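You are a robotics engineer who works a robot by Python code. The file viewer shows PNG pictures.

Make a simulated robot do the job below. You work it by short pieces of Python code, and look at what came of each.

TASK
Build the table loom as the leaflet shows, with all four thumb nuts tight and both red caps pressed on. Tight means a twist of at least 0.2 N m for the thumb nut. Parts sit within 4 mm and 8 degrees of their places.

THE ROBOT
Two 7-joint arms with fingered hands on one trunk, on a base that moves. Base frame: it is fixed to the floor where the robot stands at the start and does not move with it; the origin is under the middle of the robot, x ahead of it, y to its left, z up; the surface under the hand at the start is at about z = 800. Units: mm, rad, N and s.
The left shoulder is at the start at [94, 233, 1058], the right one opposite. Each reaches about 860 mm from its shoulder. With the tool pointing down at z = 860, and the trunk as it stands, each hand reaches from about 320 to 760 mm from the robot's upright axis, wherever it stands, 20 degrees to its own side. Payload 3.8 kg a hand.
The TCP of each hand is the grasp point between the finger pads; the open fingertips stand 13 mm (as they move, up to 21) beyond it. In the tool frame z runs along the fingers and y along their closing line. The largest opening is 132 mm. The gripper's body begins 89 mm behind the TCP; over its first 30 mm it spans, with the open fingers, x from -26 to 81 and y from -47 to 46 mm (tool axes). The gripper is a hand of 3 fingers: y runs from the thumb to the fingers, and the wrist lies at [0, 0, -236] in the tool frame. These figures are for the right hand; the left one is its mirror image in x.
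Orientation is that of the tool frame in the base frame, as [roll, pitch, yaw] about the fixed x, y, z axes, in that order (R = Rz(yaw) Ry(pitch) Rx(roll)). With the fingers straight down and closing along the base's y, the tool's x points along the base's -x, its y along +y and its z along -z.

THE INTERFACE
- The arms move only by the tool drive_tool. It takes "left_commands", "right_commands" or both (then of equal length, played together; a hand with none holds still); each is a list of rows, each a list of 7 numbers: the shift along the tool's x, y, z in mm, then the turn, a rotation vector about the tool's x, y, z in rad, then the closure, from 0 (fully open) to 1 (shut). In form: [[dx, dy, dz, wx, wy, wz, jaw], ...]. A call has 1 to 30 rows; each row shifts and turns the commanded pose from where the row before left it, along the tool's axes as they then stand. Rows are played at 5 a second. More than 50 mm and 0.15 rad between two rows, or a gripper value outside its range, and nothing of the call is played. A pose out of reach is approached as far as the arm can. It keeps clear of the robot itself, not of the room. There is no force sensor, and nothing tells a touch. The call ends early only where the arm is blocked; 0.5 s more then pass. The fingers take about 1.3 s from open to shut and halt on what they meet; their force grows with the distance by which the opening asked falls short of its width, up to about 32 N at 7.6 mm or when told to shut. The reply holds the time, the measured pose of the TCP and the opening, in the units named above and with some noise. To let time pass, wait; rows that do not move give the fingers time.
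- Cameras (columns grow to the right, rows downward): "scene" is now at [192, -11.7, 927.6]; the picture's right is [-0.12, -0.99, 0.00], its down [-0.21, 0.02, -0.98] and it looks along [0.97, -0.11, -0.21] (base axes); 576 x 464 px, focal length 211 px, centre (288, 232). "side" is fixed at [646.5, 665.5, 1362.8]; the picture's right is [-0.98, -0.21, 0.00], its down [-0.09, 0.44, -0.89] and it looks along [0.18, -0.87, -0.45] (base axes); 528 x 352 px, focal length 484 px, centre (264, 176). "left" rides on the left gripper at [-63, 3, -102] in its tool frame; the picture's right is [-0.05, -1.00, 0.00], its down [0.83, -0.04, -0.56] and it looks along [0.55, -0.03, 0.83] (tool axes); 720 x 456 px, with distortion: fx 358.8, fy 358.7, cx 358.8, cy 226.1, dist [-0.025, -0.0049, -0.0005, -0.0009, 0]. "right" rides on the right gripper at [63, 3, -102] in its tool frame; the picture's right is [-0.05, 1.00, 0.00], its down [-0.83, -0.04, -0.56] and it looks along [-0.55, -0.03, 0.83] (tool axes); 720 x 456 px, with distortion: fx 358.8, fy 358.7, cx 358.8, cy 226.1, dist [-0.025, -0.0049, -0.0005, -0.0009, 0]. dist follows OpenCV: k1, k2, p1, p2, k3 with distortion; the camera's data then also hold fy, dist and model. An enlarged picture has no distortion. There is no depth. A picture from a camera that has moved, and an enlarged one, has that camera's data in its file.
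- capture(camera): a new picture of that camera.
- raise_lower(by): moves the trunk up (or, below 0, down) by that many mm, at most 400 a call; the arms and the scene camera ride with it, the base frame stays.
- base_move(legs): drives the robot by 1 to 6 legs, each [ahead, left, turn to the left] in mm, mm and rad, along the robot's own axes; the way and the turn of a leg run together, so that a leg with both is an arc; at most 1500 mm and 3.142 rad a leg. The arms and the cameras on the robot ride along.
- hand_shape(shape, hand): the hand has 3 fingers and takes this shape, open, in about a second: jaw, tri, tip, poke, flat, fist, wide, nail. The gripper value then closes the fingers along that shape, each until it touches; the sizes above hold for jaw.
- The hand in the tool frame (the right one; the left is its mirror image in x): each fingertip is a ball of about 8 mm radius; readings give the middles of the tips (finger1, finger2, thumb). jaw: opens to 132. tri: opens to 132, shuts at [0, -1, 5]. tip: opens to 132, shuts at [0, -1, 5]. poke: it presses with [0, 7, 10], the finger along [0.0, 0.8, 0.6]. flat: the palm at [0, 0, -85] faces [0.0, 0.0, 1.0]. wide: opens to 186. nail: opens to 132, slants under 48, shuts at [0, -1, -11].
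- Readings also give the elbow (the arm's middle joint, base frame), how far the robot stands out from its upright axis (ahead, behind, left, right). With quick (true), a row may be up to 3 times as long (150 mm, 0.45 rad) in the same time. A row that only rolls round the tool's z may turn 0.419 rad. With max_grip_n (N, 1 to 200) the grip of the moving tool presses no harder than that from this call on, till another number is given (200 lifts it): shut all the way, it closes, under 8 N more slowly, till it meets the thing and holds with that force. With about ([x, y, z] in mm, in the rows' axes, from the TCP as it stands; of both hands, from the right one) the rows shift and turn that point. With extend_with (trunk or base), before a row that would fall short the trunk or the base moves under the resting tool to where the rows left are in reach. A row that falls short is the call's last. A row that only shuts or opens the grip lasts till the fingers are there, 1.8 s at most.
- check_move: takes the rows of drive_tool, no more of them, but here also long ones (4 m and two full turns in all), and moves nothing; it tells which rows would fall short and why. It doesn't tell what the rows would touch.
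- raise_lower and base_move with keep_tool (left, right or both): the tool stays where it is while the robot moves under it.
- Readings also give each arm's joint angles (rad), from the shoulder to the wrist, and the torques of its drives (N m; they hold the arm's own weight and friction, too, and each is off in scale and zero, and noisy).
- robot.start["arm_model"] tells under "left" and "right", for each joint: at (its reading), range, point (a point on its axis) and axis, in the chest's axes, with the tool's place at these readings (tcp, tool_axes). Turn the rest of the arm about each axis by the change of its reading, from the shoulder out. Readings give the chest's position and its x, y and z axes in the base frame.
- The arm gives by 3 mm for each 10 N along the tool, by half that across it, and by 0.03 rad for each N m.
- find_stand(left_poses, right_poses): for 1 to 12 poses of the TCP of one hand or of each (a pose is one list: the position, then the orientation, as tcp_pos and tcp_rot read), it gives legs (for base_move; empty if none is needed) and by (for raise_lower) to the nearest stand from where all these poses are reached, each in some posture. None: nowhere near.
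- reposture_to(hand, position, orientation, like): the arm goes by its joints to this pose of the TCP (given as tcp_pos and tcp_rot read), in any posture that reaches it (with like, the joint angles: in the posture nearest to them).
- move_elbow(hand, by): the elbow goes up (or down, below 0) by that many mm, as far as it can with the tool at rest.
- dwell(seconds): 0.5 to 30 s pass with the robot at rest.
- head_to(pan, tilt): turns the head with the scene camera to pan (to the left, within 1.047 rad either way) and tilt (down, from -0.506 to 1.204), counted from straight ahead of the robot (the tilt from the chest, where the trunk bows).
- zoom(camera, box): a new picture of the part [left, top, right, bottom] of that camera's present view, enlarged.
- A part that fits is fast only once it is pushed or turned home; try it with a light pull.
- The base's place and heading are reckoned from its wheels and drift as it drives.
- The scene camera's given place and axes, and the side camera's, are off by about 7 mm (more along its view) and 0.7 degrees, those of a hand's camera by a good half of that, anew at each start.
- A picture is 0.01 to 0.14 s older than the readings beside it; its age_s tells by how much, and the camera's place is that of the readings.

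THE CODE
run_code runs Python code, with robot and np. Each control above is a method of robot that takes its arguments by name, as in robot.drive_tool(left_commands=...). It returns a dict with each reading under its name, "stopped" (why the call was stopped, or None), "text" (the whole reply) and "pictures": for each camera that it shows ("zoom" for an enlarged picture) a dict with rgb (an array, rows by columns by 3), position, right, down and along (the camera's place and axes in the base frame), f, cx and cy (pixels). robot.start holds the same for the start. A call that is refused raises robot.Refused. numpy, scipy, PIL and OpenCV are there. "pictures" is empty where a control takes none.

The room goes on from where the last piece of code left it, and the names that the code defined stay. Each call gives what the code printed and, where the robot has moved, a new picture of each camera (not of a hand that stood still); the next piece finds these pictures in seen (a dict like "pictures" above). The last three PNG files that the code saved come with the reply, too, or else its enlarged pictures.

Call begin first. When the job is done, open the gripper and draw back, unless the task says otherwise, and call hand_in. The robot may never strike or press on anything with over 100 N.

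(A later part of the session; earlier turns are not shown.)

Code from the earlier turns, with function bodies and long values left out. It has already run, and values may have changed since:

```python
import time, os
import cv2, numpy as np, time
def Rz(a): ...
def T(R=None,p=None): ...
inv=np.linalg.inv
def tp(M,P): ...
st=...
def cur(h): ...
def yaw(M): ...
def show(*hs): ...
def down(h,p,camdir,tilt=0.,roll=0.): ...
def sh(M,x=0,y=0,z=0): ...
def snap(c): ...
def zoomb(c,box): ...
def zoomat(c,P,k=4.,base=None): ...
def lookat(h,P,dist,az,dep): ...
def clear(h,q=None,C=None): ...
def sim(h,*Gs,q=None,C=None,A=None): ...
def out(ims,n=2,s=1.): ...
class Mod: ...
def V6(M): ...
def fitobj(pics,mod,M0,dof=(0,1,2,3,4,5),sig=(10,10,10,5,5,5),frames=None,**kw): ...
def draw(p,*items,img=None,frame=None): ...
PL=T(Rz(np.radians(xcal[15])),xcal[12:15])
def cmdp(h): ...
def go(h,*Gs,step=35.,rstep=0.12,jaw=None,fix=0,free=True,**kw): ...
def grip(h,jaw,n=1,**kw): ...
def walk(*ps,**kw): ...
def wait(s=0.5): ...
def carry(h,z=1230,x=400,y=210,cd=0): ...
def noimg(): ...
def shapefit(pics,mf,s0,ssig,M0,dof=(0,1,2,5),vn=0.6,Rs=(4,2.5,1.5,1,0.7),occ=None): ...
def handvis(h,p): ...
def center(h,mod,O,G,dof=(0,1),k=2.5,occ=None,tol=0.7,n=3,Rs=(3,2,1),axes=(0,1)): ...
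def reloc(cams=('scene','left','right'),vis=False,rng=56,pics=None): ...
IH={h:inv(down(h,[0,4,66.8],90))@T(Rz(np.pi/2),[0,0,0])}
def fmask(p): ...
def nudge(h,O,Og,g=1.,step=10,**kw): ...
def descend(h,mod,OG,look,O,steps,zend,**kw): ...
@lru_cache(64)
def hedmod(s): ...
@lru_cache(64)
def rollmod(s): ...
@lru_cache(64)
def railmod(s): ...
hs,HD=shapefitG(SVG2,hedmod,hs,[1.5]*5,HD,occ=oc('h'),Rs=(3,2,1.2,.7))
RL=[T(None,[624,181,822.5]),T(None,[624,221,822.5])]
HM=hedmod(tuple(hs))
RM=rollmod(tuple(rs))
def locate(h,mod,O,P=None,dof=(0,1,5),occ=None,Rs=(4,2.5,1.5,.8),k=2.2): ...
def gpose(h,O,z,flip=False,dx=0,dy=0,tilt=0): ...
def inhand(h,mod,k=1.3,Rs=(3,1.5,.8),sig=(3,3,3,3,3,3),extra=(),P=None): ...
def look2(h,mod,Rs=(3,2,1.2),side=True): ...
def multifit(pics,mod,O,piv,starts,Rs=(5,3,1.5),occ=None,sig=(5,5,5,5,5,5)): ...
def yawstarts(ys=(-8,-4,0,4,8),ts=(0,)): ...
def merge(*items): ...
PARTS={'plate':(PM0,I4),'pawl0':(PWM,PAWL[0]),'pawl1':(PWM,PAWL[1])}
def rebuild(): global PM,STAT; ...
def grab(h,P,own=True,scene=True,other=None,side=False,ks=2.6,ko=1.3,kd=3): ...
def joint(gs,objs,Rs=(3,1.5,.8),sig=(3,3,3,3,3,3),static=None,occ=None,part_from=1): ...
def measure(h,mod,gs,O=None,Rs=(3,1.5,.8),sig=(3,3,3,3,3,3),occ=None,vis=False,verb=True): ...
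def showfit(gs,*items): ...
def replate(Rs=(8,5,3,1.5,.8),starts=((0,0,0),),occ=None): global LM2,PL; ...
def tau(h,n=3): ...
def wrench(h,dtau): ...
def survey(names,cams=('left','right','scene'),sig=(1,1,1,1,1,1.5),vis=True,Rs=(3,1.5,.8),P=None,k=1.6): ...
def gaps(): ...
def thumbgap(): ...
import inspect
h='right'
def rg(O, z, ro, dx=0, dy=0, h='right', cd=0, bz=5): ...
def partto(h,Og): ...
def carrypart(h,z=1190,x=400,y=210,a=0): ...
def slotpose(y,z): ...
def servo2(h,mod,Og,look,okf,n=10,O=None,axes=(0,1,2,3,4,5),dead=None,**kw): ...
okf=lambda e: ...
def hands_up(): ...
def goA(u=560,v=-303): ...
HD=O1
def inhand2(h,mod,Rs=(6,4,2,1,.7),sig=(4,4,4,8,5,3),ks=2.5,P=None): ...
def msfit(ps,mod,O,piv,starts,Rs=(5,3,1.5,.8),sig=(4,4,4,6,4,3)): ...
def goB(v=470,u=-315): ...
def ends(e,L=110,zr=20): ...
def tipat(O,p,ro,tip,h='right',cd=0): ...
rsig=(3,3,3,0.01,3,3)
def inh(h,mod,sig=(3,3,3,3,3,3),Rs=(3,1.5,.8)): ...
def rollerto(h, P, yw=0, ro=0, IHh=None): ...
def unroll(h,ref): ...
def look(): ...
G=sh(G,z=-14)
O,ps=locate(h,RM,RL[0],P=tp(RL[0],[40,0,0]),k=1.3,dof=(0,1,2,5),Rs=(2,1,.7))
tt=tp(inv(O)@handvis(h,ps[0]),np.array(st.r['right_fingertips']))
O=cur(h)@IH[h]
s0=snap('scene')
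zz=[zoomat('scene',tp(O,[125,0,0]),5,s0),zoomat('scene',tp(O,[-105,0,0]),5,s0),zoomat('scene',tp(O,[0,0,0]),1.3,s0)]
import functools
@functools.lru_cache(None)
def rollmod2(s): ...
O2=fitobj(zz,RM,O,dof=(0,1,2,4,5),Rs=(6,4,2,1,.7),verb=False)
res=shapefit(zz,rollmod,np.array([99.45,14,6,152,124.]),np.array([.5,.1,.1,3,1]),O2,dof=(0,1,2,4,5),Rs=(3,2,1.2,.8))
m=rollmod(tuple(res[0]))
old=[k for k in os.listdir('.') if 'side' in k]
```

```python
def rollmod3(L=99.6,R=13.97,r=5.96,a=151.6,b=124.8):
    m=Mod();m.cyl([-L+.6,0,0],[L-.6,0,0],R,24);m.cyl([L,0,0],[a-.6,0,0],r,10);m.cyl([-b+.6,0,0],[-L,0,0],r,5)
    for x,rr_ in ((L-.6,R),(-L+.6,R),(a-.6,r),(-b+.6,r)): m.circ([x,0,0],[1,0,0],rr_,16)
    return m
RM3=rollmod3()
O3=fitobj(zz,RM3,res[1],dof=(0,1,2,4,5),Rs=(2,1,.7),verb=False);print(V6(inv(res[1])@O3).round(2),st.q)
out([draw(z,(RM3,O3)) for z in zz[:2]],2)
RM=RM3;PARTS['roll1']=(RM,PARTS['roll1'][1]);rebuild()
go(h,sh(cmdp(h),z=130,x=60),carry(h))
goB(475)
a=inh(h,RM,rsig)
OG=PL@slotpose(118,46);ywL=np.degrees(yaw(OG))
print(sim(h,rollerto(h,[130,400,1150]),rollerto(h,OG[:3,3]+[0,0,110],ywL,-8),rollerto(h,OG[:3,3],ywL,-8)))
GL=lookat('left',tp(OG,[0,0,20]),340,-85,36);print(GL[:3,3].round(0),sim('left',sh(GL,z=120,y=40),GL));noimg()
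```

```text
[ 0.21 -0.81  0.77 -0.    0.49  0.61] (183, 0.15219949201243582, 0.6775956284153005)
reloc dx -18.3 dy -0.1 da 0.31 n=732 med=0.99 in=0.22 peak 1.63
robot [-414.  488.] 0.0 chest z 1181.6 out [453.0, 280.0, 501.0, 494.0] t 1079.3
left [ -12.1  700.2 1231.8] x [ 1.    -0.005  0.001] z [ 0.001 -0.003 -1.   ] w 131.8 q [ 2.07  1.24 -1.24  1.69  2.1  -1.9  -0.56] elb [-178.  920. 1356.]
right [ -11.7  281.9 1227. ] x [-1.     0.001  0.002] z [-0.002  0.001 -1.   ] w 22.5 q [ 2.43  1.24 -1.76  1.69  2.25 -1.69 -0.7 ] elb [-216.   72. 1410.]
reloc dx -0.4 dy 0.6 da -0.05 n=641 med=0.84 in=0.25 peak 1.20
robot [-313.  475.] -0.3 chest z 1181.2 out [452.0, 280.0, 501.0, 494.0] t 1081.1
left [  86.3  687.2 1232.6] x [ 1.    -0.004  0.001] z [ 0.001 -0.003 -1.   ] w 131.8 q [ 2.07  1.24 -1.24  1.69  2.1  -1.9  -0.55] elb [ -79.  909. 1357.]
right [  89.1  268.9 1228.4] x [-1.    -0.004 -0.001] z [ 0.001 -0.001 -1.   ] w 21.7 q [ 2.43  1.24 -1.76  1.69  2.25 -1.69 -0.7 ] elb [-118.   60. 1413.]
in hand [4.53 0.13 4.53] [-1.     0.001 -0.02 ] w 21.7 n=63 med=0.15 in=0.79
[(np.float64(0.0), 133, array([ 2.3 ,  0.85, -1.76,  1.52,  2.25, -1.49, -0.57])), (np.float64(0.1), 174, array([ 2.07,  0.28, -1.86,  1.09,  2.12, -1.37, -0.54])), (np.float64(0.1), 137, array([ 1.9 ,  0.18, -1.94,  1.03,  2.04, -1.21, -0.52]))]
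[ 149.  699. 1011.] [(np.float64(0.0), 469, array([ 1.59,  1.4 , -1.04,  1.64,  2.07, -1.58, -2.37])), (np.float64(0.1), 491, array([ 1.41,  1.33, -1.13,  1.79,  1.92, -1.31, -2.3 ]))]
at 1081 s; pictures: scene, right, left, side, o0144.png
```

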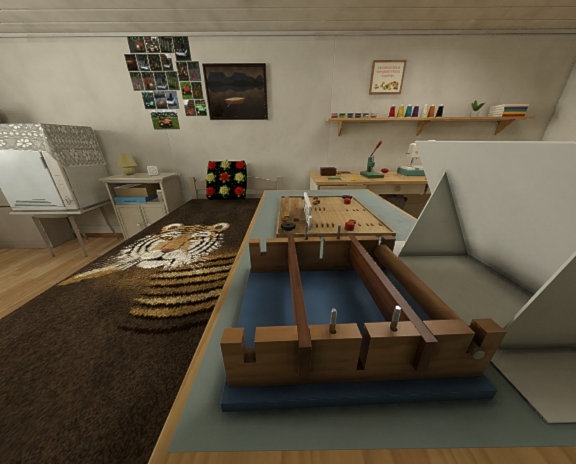

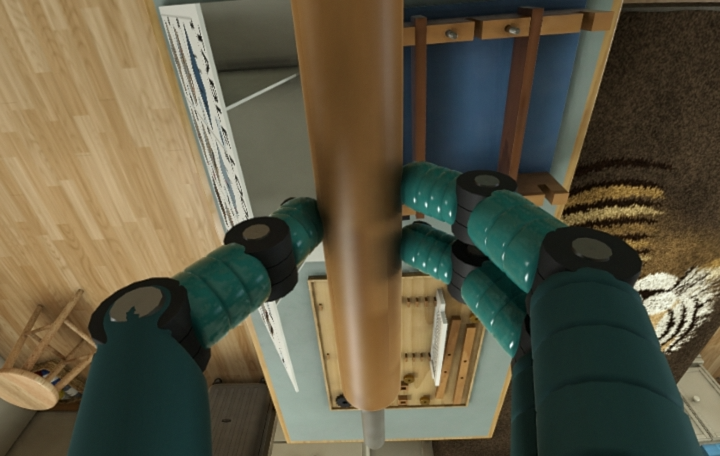

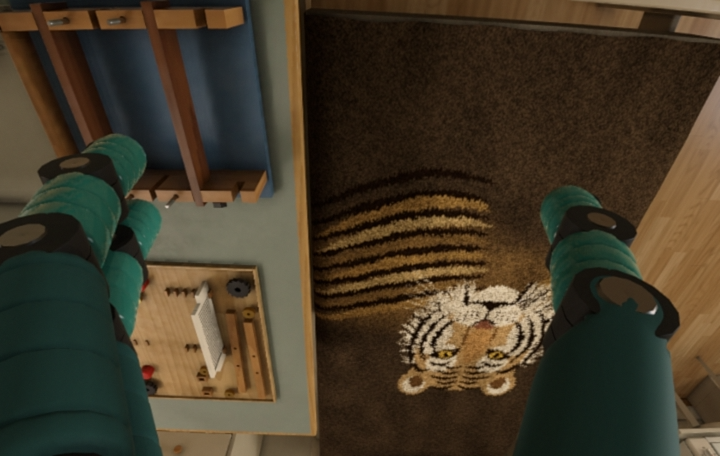

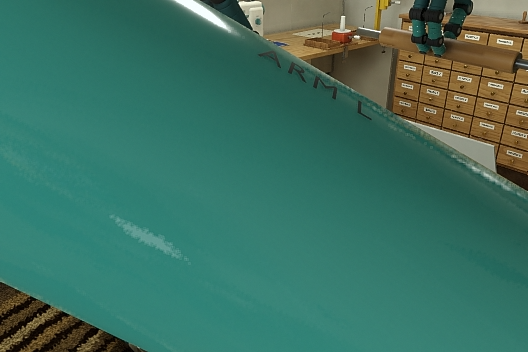

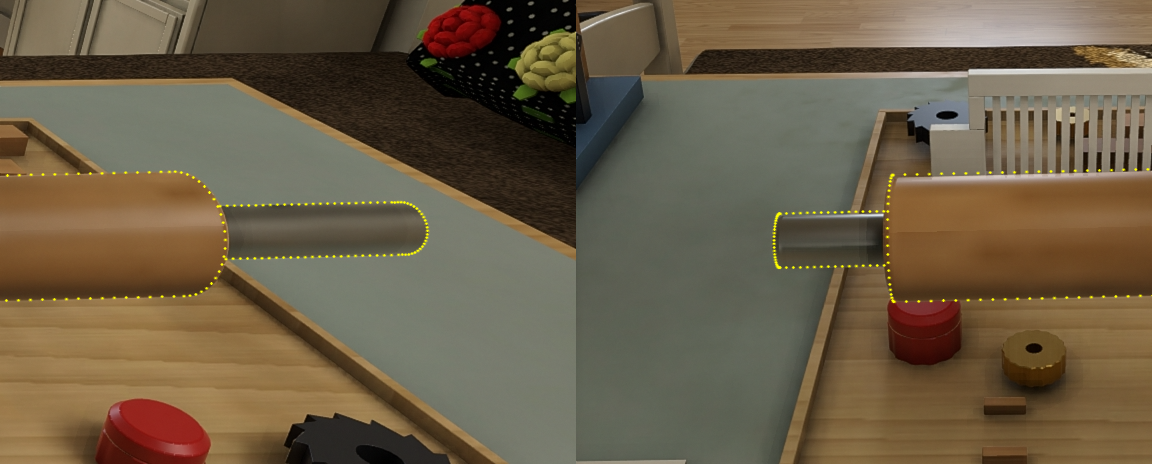

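```python
go('left',sh(GL,z=120,y=40),GL)
go(h,rollerto(h,[130,400,1150]),rollerto(h,OG[:3,3]+[0,0,110],ywL,-8),rollerto(h,OG[:3,3]+[0,0,62],ywL,-8));wait()
unroll(h,OG);unroll(h,OG)
gs=look();O=measure(h,RM,gs,Rs=(8,5,3,1.5,.8),sig=rsig,vis=True);print(V6(inv(OG)@O).round(2))
if st.q[2]>0.55:
    nudge(h,O,sh(OG,z=43))
    O,ok=servo2(h,RM,sh(OG,z=42),look,lambda e:abs(e[0]+.1)<.45 and abs(e[1])<.5 and abs(e[5])<.27 and abs(e[4])<.5,dead=[.2,.2,1.5,5,.3,.15],sig=rsig)
noimg()
```

```text
(240, 0.20972971069934815, 0.6541666666666667) (2832, 0.20840819055407567, 0.617231638418079) 
 [[-0.04 -0.63  0.33 -0.09  0.04  0.1 ]
 [ 0.13  0.36 -0.09  0.07 -0.03  0.11]
 [ 0.02  1.59 -0.27  0.06 -0.09  0.02]] [0.133 0.057 0.081 0.01  0.043 0.035]
[-5.43  1.06 60.87  0.   -0.81  0.45]
  e [ 0.32 -0.84  0.92  0.05 -0.35 -0.06] in=0.64
  e [ 0.35 -1.01  1.52  0.05  0.1  -0.04] in=0.66
  e [ 0.36  0.01 -0.04 -0.    0.13 -0.05] in=0.66
  e [ 0.5  -0.05  0.59 -0.01  0.12 -0.05] in=0.65
  e [-0.41 -0.07  1.22 -0.04  0.13 -0.05] in=0.60
at 1094 s; pictures: scene, right, left, side, o0146.png
```

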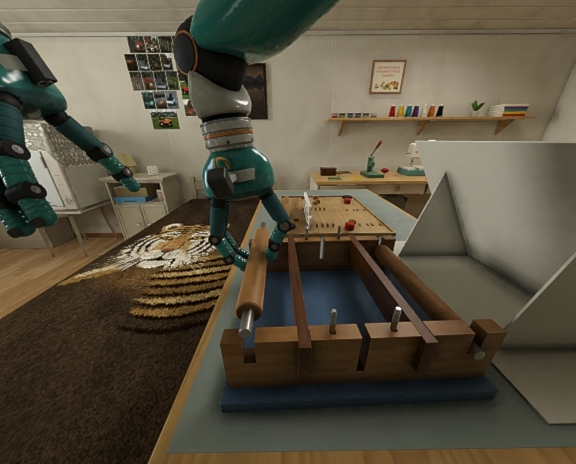

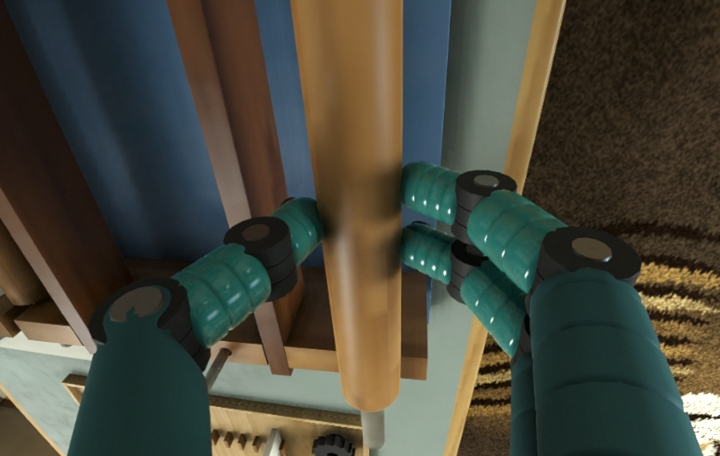

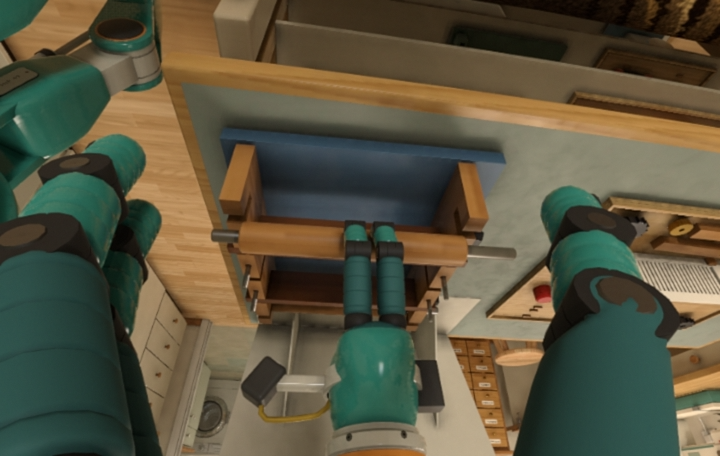

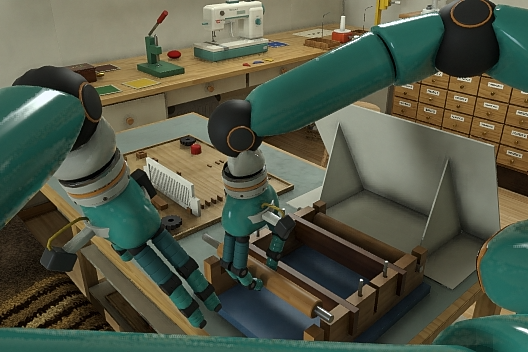

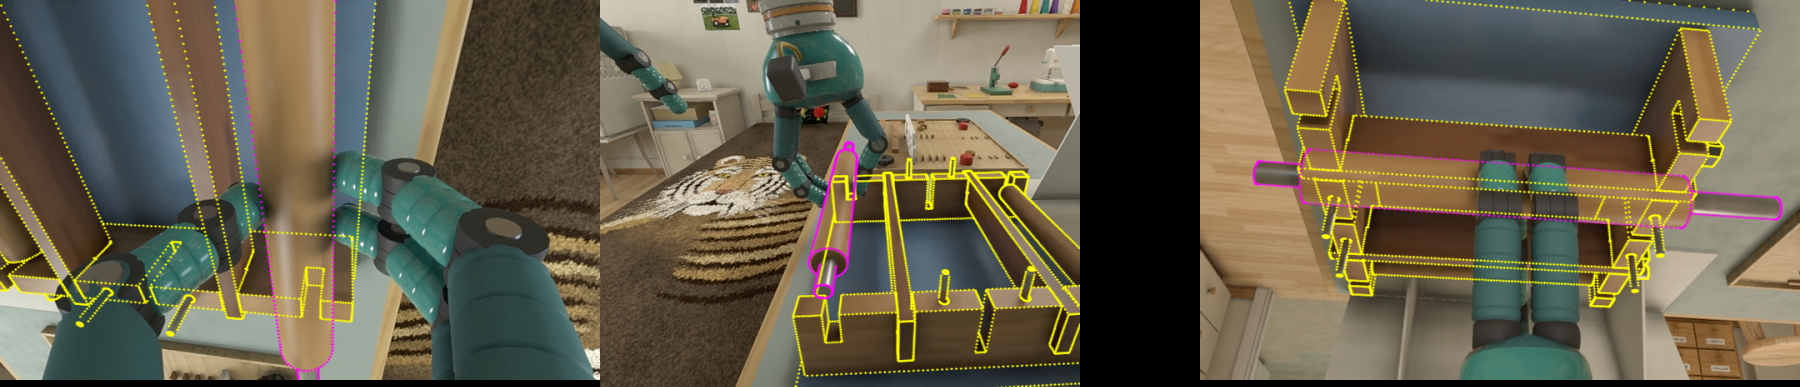

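```python
IH0=IH[h].copy();O=descend(h,RM,OG,look,O,[5,5,4,4,5,5,5,4,3],3,sig=rsig)
showfit(st.gs,(RM,O));noimg()
```

```text
e [-0.59  0.03 37.61 -0.06  0.15 -0.06] slip [ 0.1  0.  -0.1 -0.   0.  -0. ] in=0.66
  e [-0.58  1.05 34.21 -0.07  0.15 -0.05] slip [ 0.  0.  0. -0.  0.  0.] in=0.68
  e [-0.6   0.99 29.72 -0.09  0.14 -0.03] slip [-0.   0.   0.1 -0.1  0.1  0. ] in=0.68
  e [-0.38  0.63 25.5  -0.12  0.02 -0.03] slip [ 0.   0.1  0.2 -0.1 -0.  -0. ] in=0.65
  e [ 0.35 -0.28 20.01 -0.12 -1.3  -0.03] slip [ 0.5  0.1  0.1 -0.1 -1.4 -0. ] in=0.60
  e [ 0.32 -0.42 15.98 -0.18 -0.36 -0.07] slip [ 0.4  0.3  0.3 -0.2 -0.5 -0.1] in=0.66
  e [-0.63 -0.44 11.28 -0.32 -2.03 -0.18] slip [-0.3  0.1 -0.1 -0.2 -2.2 -0.1] in=0.54
  e [ 0.45 -0.36  6.59 -0.41 -2.71 -0.06] slip [ 0.8  0.1 -0.  -0.3 -2.8 -0. ] in=0.67
  e [ 0.5  -0.3   4.52 -0.43 -1.99  0.03] slip [ 0.5  0.2  0.1 -0.3 -2.2  0. ] in=0.67
at 1104 s; pictures: scene, right, side, o0148.png
```

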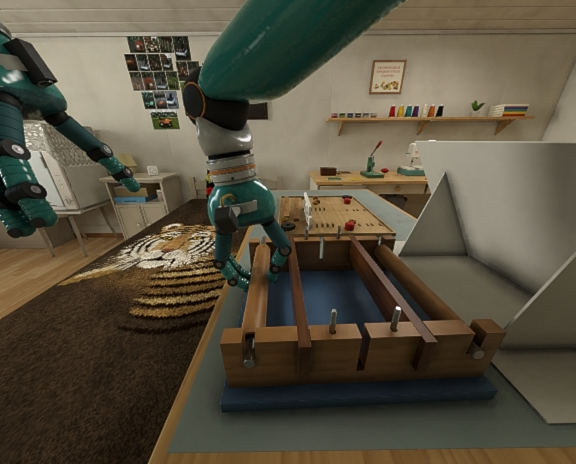

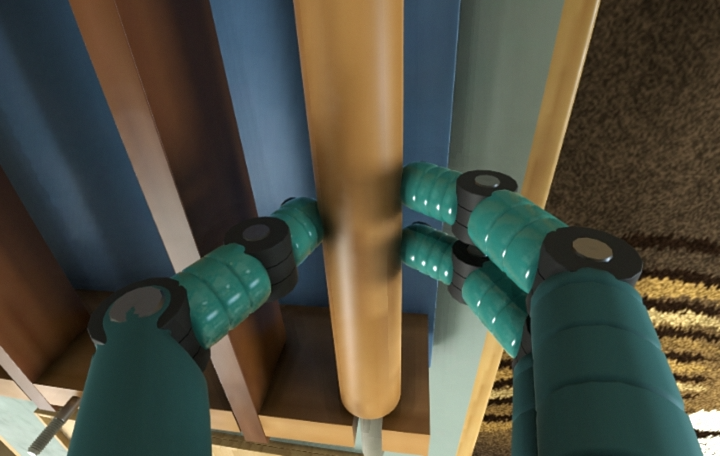

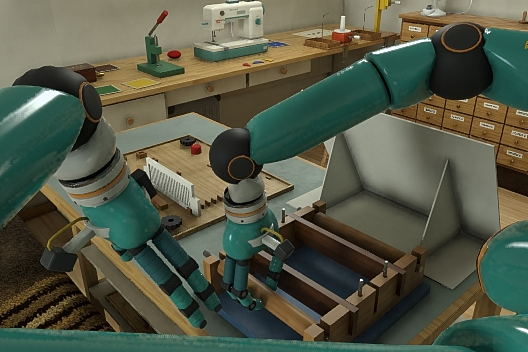

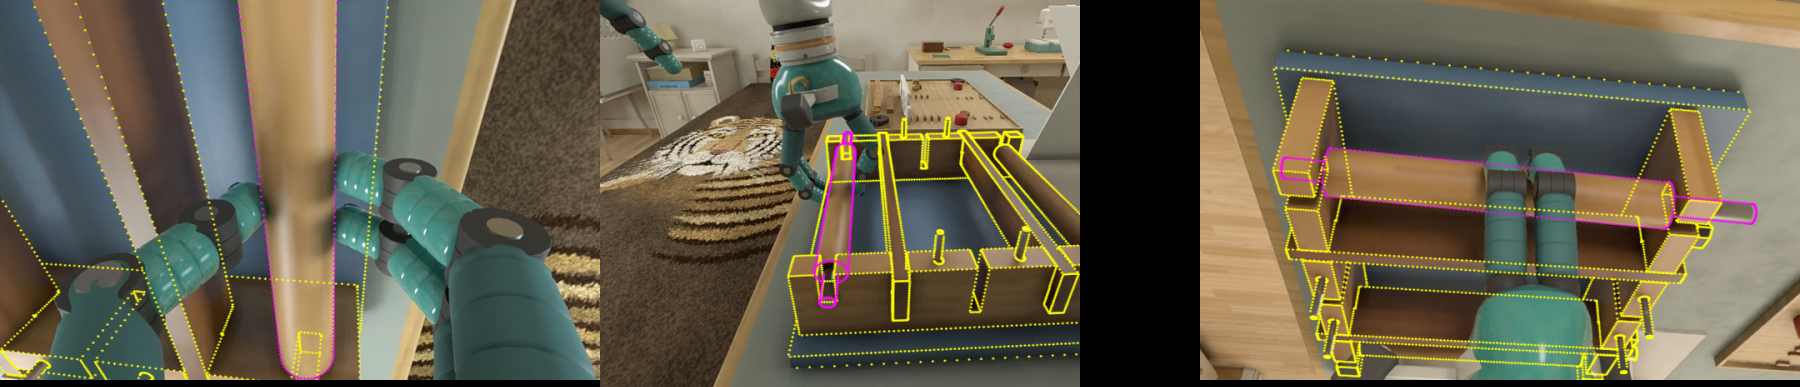

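```python
go(h,sh(cmdp(h),z=-2.5,x=-.5),free=False)
grip(h,0.785);wait()
go(h,sh(cmdp(h),z=14,y=1),free=False,step=4);grip(h,0.76);go(h,sh(cmdp(h),z=55,y=4),free=False,step=10);wait()
gs=grab(h,tp(OG,[0,0,0]),other='left',ks=1.6,ko=1.1)
O=joint(gs,[(RM,OG)],sig=rsig)[0];print(V6(inv(OG)@O).round(2),st.q,st.qs);showfit(gs,(RM,O))
PARTS['roll2']=(RM,inv(PL)@O);rebuild()
print(hs,HD.round(1),HM.boxes)
noimg()
```

```text
[ 0.52 -0.28  0.35 -0.   -0.05 -0.02] (216, 0.16302813339330255, 0.7314814814814815) (3123, 0.20487329631740836, 0.6090297790585975)
[117.853   3.975  70.876  97.954  40.954] [[  1.    0.    0.  634.2]
 [ -0.    1.    0.  401.4]
 [  0.    0.    1.  809.8]
 [  0.    0.    0.    1. ]] [(array([-117.853,   -3.975,    0.   ]), array([117.853,   3.975,  40.954])), (array([-97.954,  -3.975,   0.   ]), array([97.954,  3.975, 70.876]))]
at 1109 s; pictures: scene, right, side, o0150.png
```

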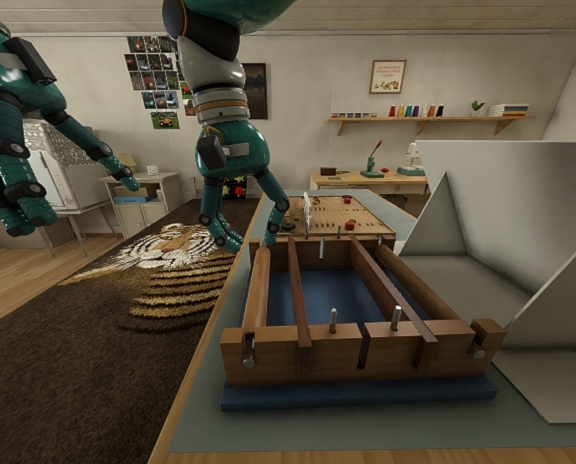

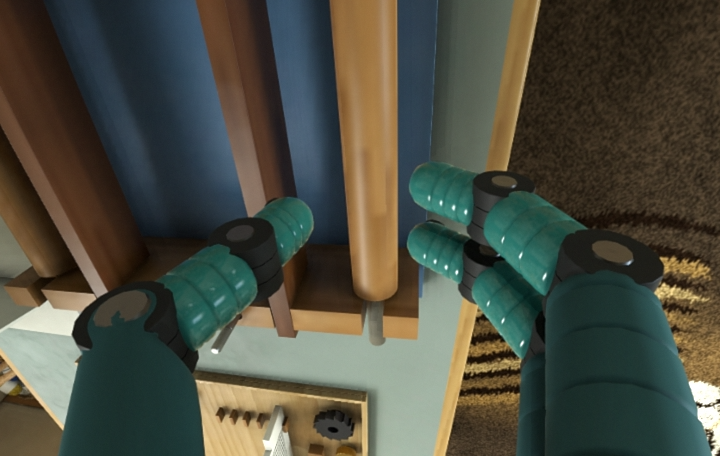

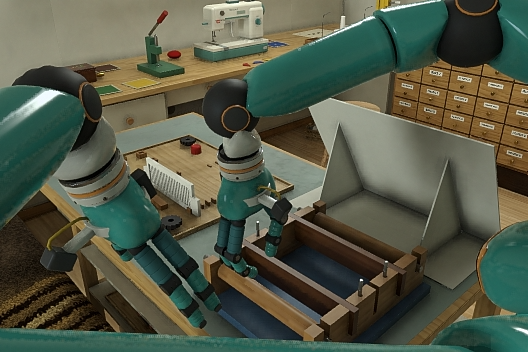

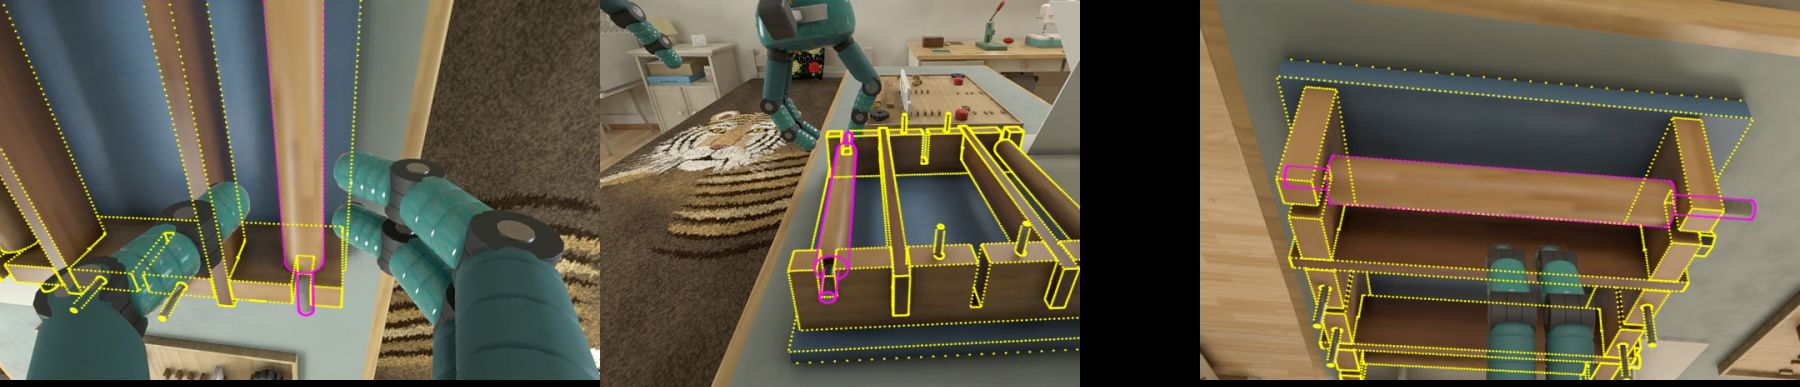

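```python
go(h,sh(cmdp(h),z=100,y=-40))
goA(500)
walk((500,-305,108));reloc(rng=16);show()
Gs=[down(h,[660,230,1100],50),rg(HD,170,0,dy=-10),rg(HD,100,0)]
print(sim(h,*Gs,rg(HD,65,0)),clear('left'))
go(h,*Gs,jaw=0.8);wait()
O,ps=locate(h,HM,HD,P=tp(HD,[20,0,65]),k=1.4,Rs=(6,4,2.5,1.5,.8))
O=fitobj(ps,HM,O,Rs=(2,1,.7),verb=False);print(V6(inv(HD)@O).round(2),st.q)
z_=zoomat('scene',tp(O,[0,0,40]),4)
out([draw(ps[0],(HM,O)),draw(z_,(HM,O))],2);noimg()
```

```text
reloc dx 15.9 dy -6.4 da -1.14 n=575 med=0.85 in=0.27 peak 1.94
robot [ 493. -420.] 91.0 chest z 1180.5 out [449.0, 280.0, 499.0, 498.0] t 1139.9
left [ 280.8  -26.5 1228.8] x [-0.02   1.     0.005] z [ 0.     0.005 -1.   ] w 131.8 q [ 2.11  1.23 -1.29  1.7   2.11 -1.87 -0.55] elb [  60. -199. 1363.]
right [ 698.8  -20.9 1232.8] x [ 0.016 -1.    -0.002] z [ 0.004  0.002 -1.   ] w 31.4 q [ 2.44  1.25 -1.75  1.7   2.25 -1.71 -0.69] elb [ 911. -220. 1415.]
reloc dx -0.5 dy -0.7 da 0.70 n=450 med=1.57 in=0.12 peak 1.29
robot [ 499. -308.] 89.3 chest z 1180.2 out [448.0, 280.0, 499.0, 498.0] t 1141.8
left [ 295.3   95.2 1230.7] x [0.011 1.    0.005] z [-0.002  0.005 -1.   ] w 131.8 q [ 2.11  1.23 -1.29  1.7   2.11 -1.87 -0.55] elb [  69.  -70. 1363.]
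right [ 712.7   88.  1232.2] x [-0.015 -1.    -0.002] z [ 0.002  0.002 -1.   ] w 31.4 q [ 2.44  1.25 -1.75  1.7   2.25 -1.71 -0.69] elb [ 923. -120. 1408.]
reloc dx -2.4 dy 4.2 da -0.87 n=338 med=0.55 in=0.33 peak 1.26
robot [ 505. -306.] 109.3 chest z 1180.6 out [449.0, 280.0, 499.0, 498.0] t 1143.3
left [ 181.2    3.5 1228.5] x [-0.335  0.942  0.005] z [-0.001  0.005 -1.   ] w 131.8 q [ 2.11  1.23 -1.29  1.7   2.11 -1.87 -0.55] elb [  25. -232. 1359.]
right [ 574.9  140.1 1231.9] x [ 0.33  -0.944  0.001] z [ 0.003 -0.    -1.   ] w 31.4 q [ 2.44  1.25 -1.75  1.7   2.25 -1.71 -0.69] elb [ 842.   15. 1411.]
[(np.float64(0.0), 128, array([ 2.27,  1.38, -2.02,  1.69,  2.08, -1.43,  0.04])), (np.float64(0.1), 156, array([ 1.86,  0.87, -2.07,  0.76,  2.27, -1.35,  0.45])), (np.float64(0.0), 204, array([ 1.71,  0.77, -2.05,  0.62,  2.28, -1.28,  0.39])), (np.float64(0.0), 190, array([ 1.65,  0.73, -2.05,  0.56,  2.29, -1.24,  0.37]))] 191.49344234910978
locate [ 3.81  0.97  0.    0.    0.   -0.02] n=106 med=0.09 in=1.00
[-0.48  0.97  3.03 -0.   -0.59 -0.02] (103, 0.023048837880671746, 1.0)
at 1148 s; pictures: scene, right, left, side, o0152.png, o0153.png
```

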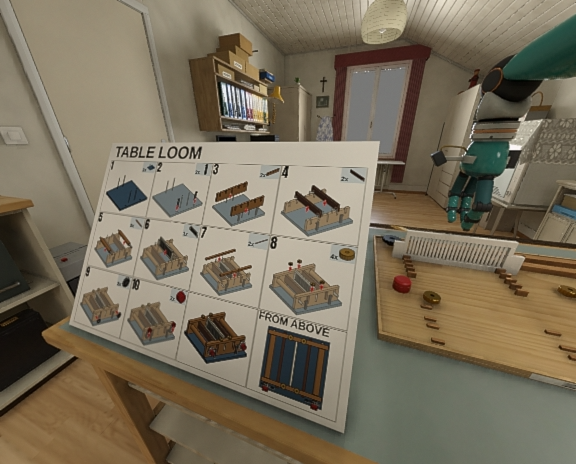

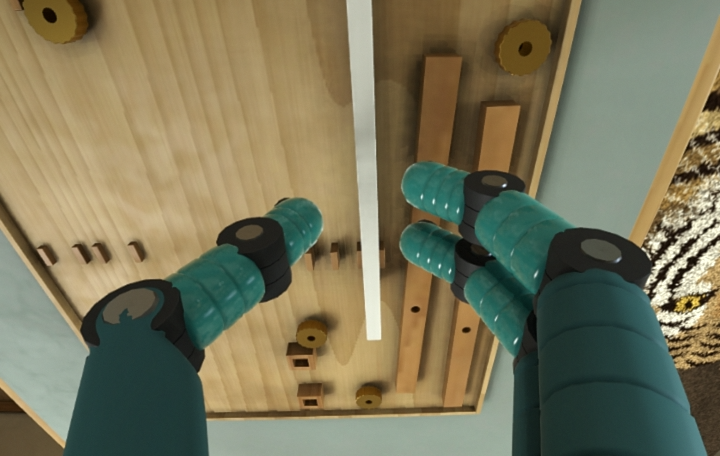

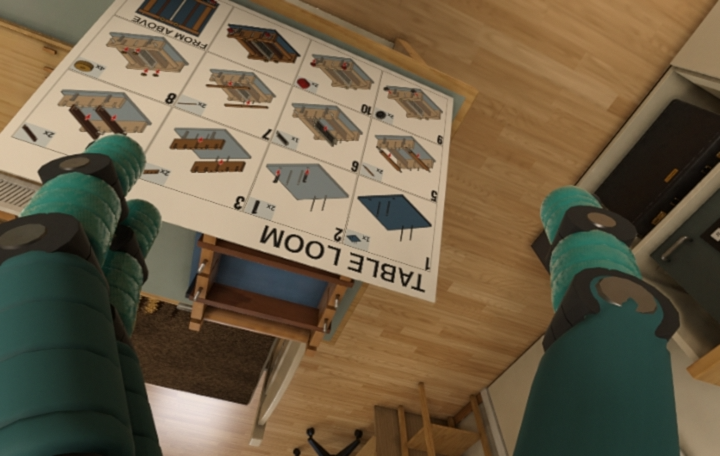

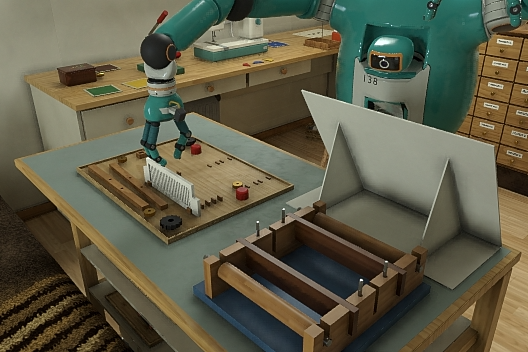

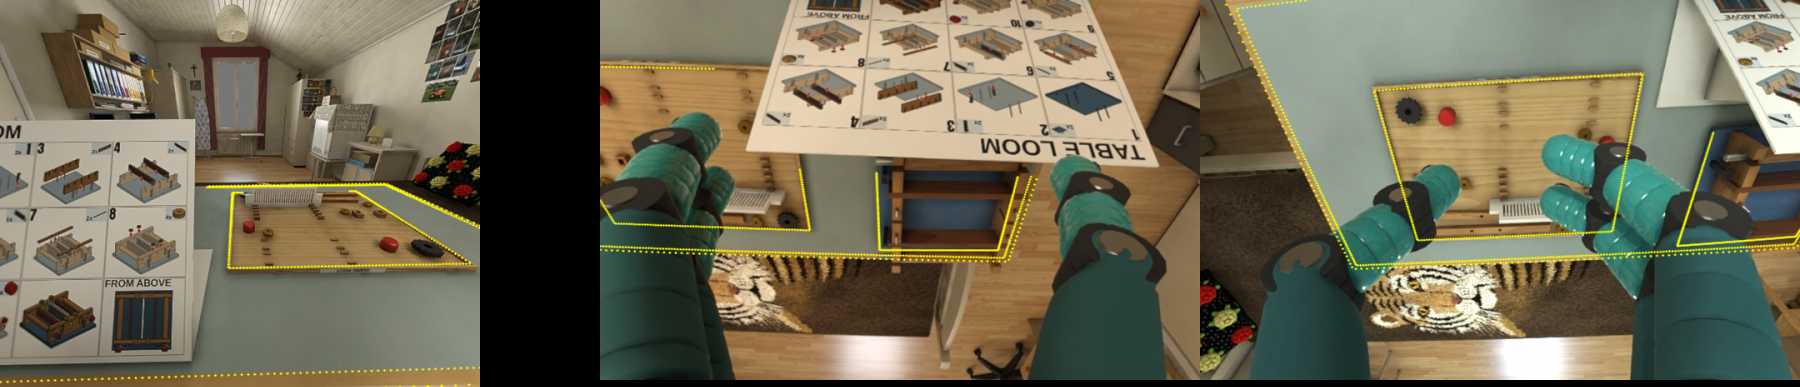

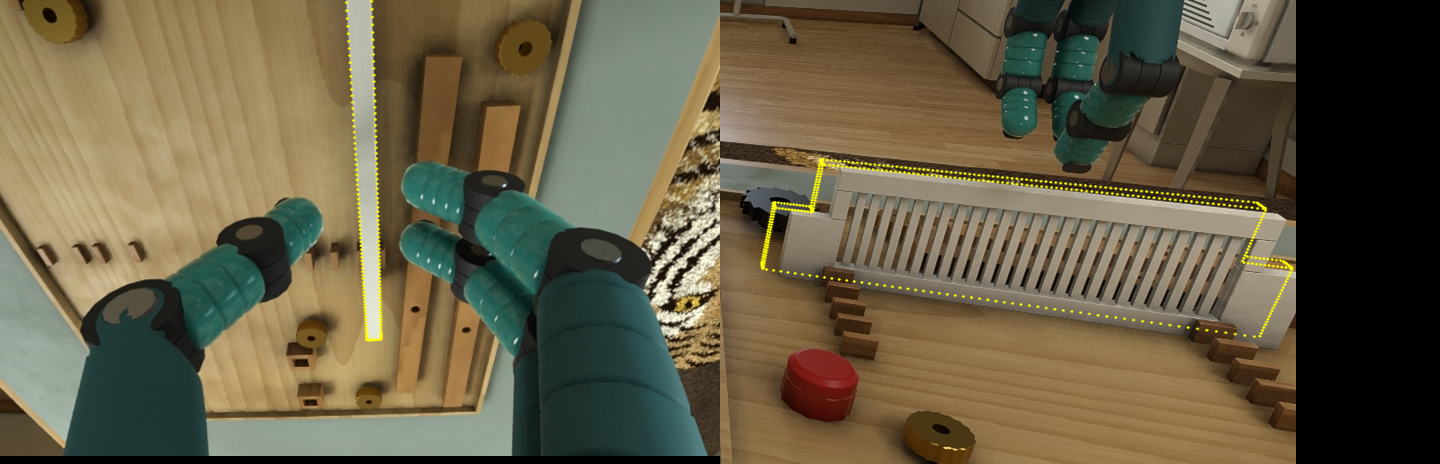

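```python
O=fitobj(ps+[z_],HM,sh(HD,x=5,y=1),dof=(0,1,2,5),Rs=(5,3,2,1,.7),verb=False);print(V6(inv(HD)@O).round(2),st.q)
HD=O
grip(h,0.87)
G=rg(HD,82,0);go(h,G)
im=center(h,HM,HD,G,dof=(0,1,5),k=1.4,tol=0.6,axes=(1,),Rs=(3,1.5,.7))
go(h,sh(cmdp(h),z=-15),free=False,step=6);G=sh(G,z=-15)
im=center(h,HM,HD,G,dof=(0,1,5),k=1.4,tol=0.8,axes=(1,),Rs=(3,1.5,.7),n=2)
wait();ps=[snap(h),zoomat(h,tp(HD,[20,0,65]),1.4)];z_=zoomat('scene',tp(HD,[0,0,55]),6)
O=fitobj(ps+[z_],HM,HD,dof=(0,1,2,5),Rs=(3,2,1,.7),verb=False);print(V6(inv(HD)@O).round(2),st.q)
print(tp(inv(O)@handvis(h,ps[0]),np.array(st.r['right_fingertips'])).round(1))
out([draw(ps[1],(HM,O)),z_.rgb,zoomat('side',tp(HD,[0,0,55]),6).rgb],3);noimg()
```

```text
[ 8.85  0.96 -0.88  0.    0.    0.04] (245, 0.13354158286303175, 0.8693877551020408)
  off [ 3.6  -1.99 -0.16] n=48 med=0.07 in=1.00
  off [2.54 1.79 1.56] n=78 med=0.17 in=0.73
  off [ 2.32 -0.35  1.5 ] n=50 med=0.09 in=1.00
  off [ 0.14  1.08 -0.61] n=76 med=0.04 in=1.00
  off [ 0.14  1.15 -0.42] n=75 med=0.05 in=1.00
[-4.83  0.75 -0.33  0.    0.    0.11] (220, 0.07795348111301721, 0.9272727272727272)
[[ -7.9  17.1  66.4]
 [ 17.1  17.   66.9]
 [  5.4 -17.2  68.4]]
at 1156 s; pictures: scene, right, side, o0155.png
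```

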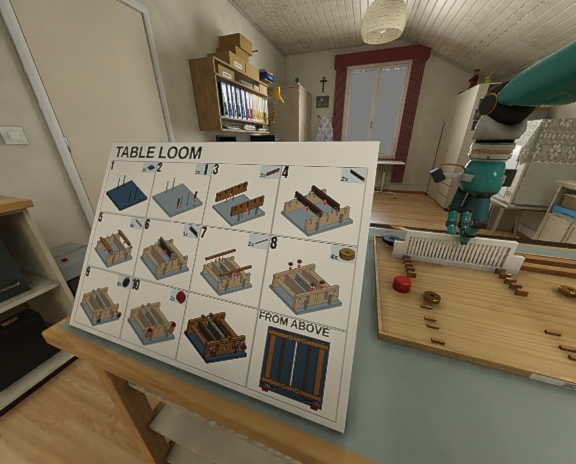

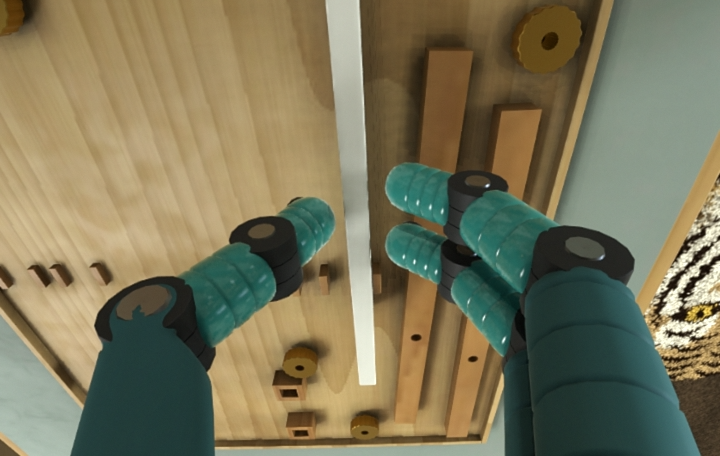

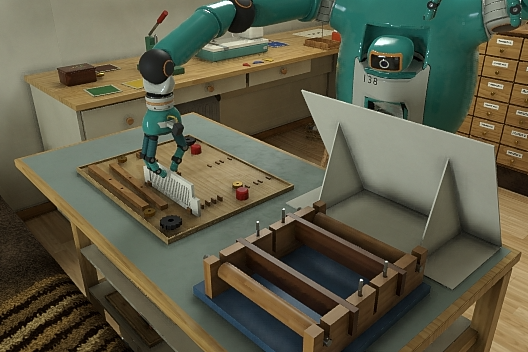

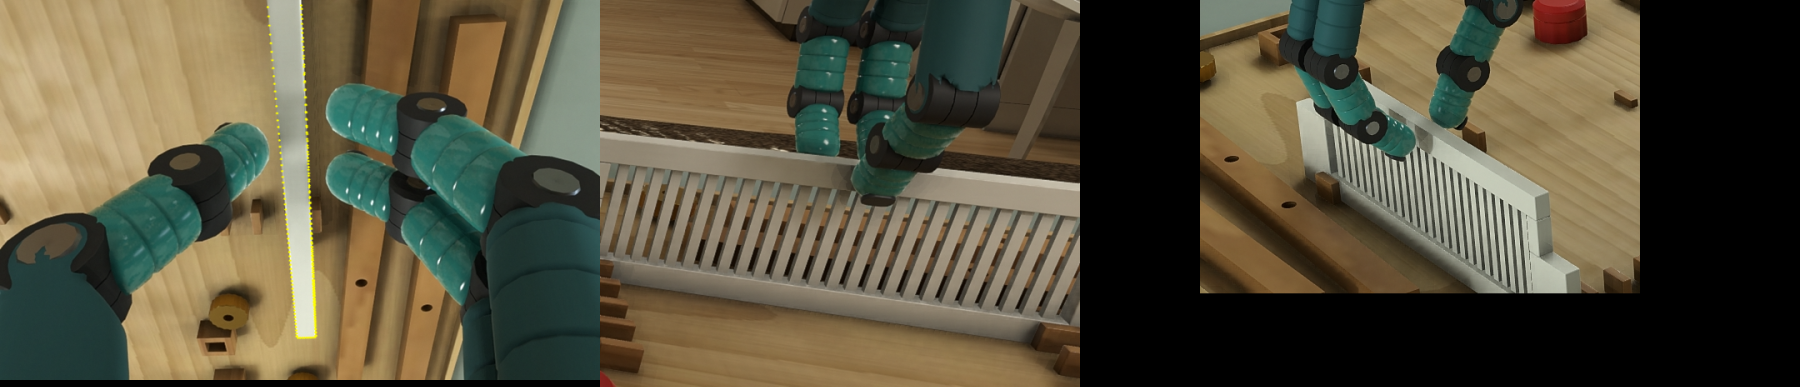

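```python
go(h,sh(cmdp(h),z=-1.9,x=-4),free=False);wait()
grip(h,1.0,max_grip_n=13);wait();IH[h]=inv(cur(h))@O;print(st.r['right_gripper_width'])
go(h,sh(cmdp(h),z=16),free=False,step=4);go(h,sh(cmdp(h),z=60),free=False,step=15);wait()
def inh2(h,mod,P=(0,0,35),ks=3.5,sig=(3,3,3,3,3,3),Rs=(5,3,1.5,.8)):
    ps=[snap(h)];H=handvis(h,ps[0]);O=H@IH[h];ps+=[zoomat(h,tp(O,P),1.3),zoomat('scene',tp(O,P),ks)]
    O2=fitobj(ps,mod,O,Rs=Rs,sig=sig,verb=False);print('inh2',V6(inv(O)@O2).round(2),'n=%d med=%.2f in=%.2f'%st.q)
    IH[h]=inv(H)@O2;return [draw(ps[0],(mod,O2)),draw(ps[2],(mod,O2))]
ims=inh2(h,HM);print(tp(inv(IH[h]),np.array(st.r['right_fingertips'])).round(1));out(ims,2);noimg()
```

```text
6.2
inh2 [ 4.57 -4.05  0.97 -3.63  0.02 -0.22] n=272 med=0.14 in=0.72
[[-16.2   8.7  64.6]
 [  6.7   9.9  64.6]
 [ -4.9 -11.1  65.3]]
at 1161 s; pictures: scene, right, side, o0157.png
```

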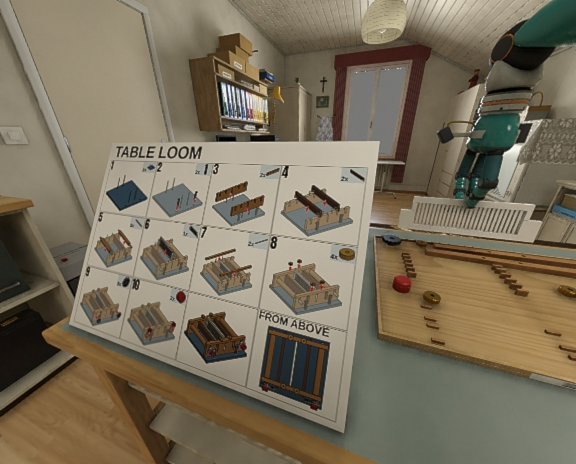

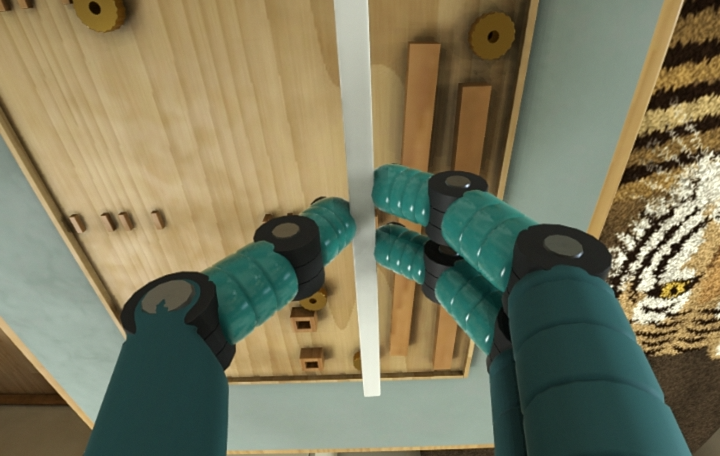

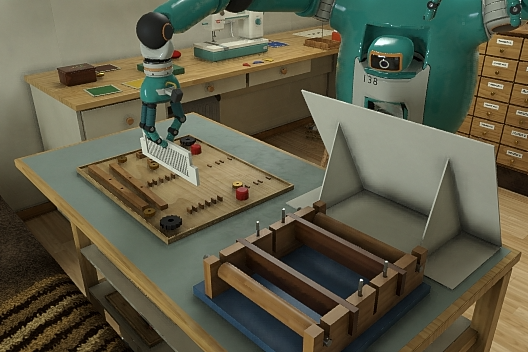

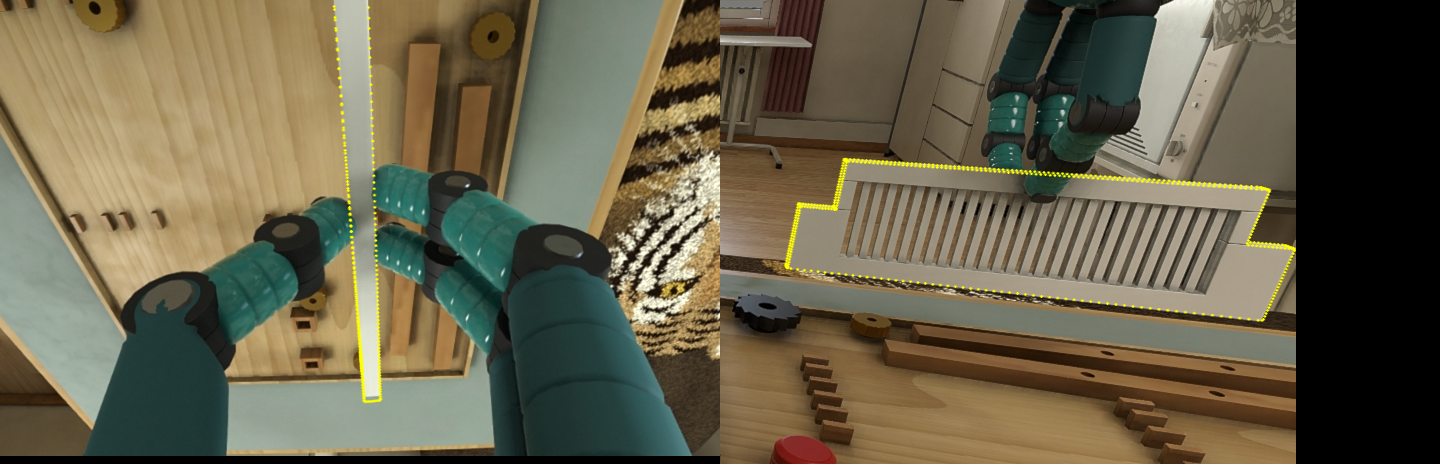

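```python
go(h,sh(cmdp(h),z=120,y=-60),carry(h))
walk((505,-330,90))
goB(460)
OG=PL@slotpose(0,20.2)
Gs=[partto(h,T(Rz(0),[130,380,1120])),partto(h,sh(OG,z=120))]
print(sim(h,*Gs,partto(h,OG)))
GL=lookat('left',tp(OG,[0,0,55]),340,-85,33);print(GL[:3,3].round(0),sim('left',sh(GL,z=120,y=40),GL))
go(h,*Gs);go('left',sh(GL,z=120,y=40),GL);go(h,partto(h,sh(OG,z=90)));wait()
def look(): return grab(h,tp(cur(h)@IH[h],[0,0,35]),other='left',ks=1.8,ko=1.2)
gs=look();O=measure(h,HM,gs,Rs=(8,5,3,1.5,.8),sig=(4,4,4,5,3,3),vis=True);print(V6(inv(OG)@O).round(2));noimg()
```

```text
reloc dx -24.3 dy -11.1 da 0.99 n=781 med=1.28 in=0.16 peak 1.62
robot [-386.  459.] -3.4 chest z 1180.5 out [453.0, 280.0, 499.0, 495.0] t 1190.0
left [  25.3  644.7 1229. ] x [ 0.999 -0.053  0.002] z [ 0.002 -0.001 -1.   ] w 131.8 q [ 2.12  1.23 -1.3   1.7   2.11 -1.87 -0.55] elb [-131.  878. 1361.]
right [   4.1  231.7 1231.1] x [-0.999  0.054 -0.001] z [ 0.001 -0.004 -1.   ] w 5.7 q [ 2.4   1.24 -1.71  1.68  2.23 -1.72 -0.68] elb [-206.   30. 1407.]
reloc dx 0.7 dy -0.4 da -0.13 n=620 med=1.08 in=0.16 peak 1.20
robot [-314.  462.] 0.5 chest z 1180.8 out [451.0, 280.0, 499.0, 495.0] t 1191.7
left [  81.9  670.1 1230.7] x [1.    0.007 0.005] z [ 0.005  0.001 -1.   ] w 131.8 q [ 2.12  1.23 -1.3   1.7   2.11 -1.87 -0.55] elb [ -88.  893. 1363.]
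right [  86.8  257.4 1233.1] x [-1.    -0.005 -0.005] z [ 0.005  0.001 -1.   ] w 5.7 q [ 2.4   1.24 -1.71  1.68  2.23 -1.72 -0.68] elb [-112.   40. 1408.]
[(np.float64(0.1), 141, array([ 2.32,  0.93, -1.7 ,  1.53,  2.26, -1.52, -0.57])), (np.float64(0.0), 143, array([ 2.07,  0.78, -1.79,  1.53,  2.09, -1.24, -0.6 ])), (np.float64(0.0), 105, array([ 1.91,  0.69, -1.88,  1.53,  1.95, -1.03, -0.54]))]
[ 152.  588. 1010.] [(np.float64(0.0), 421, array([ 1.67,  1.22, -1.08,  1.67,  2.04, -1.48, -2.18])), (np.float64(0.1), 380, array([ 1.5 ,  1.13, -1.18,  1.78,  1.86, -1.23, -2.11]))]
(278, 0.12444937289417767, 0.7553956834532374) (2904, 0.21025405482771503, 0.6139807162534435) 
 [[-0.66 -0.79  0.74 -0.02  0.01  0.06]
 [ 0.6   0.37  0.14  0.05 -0.03 -0.01]
 [-0.96 -0.67  1.36  0.05  0.08 -0.05]] [0.093 0.095 0.063 0.105 0.041 0.038]
[-1.54 -0.36 90.1   1.81 -0.27 -0.31]
at 1199 s; pictures: scene, right, left, side, o0159.png
```

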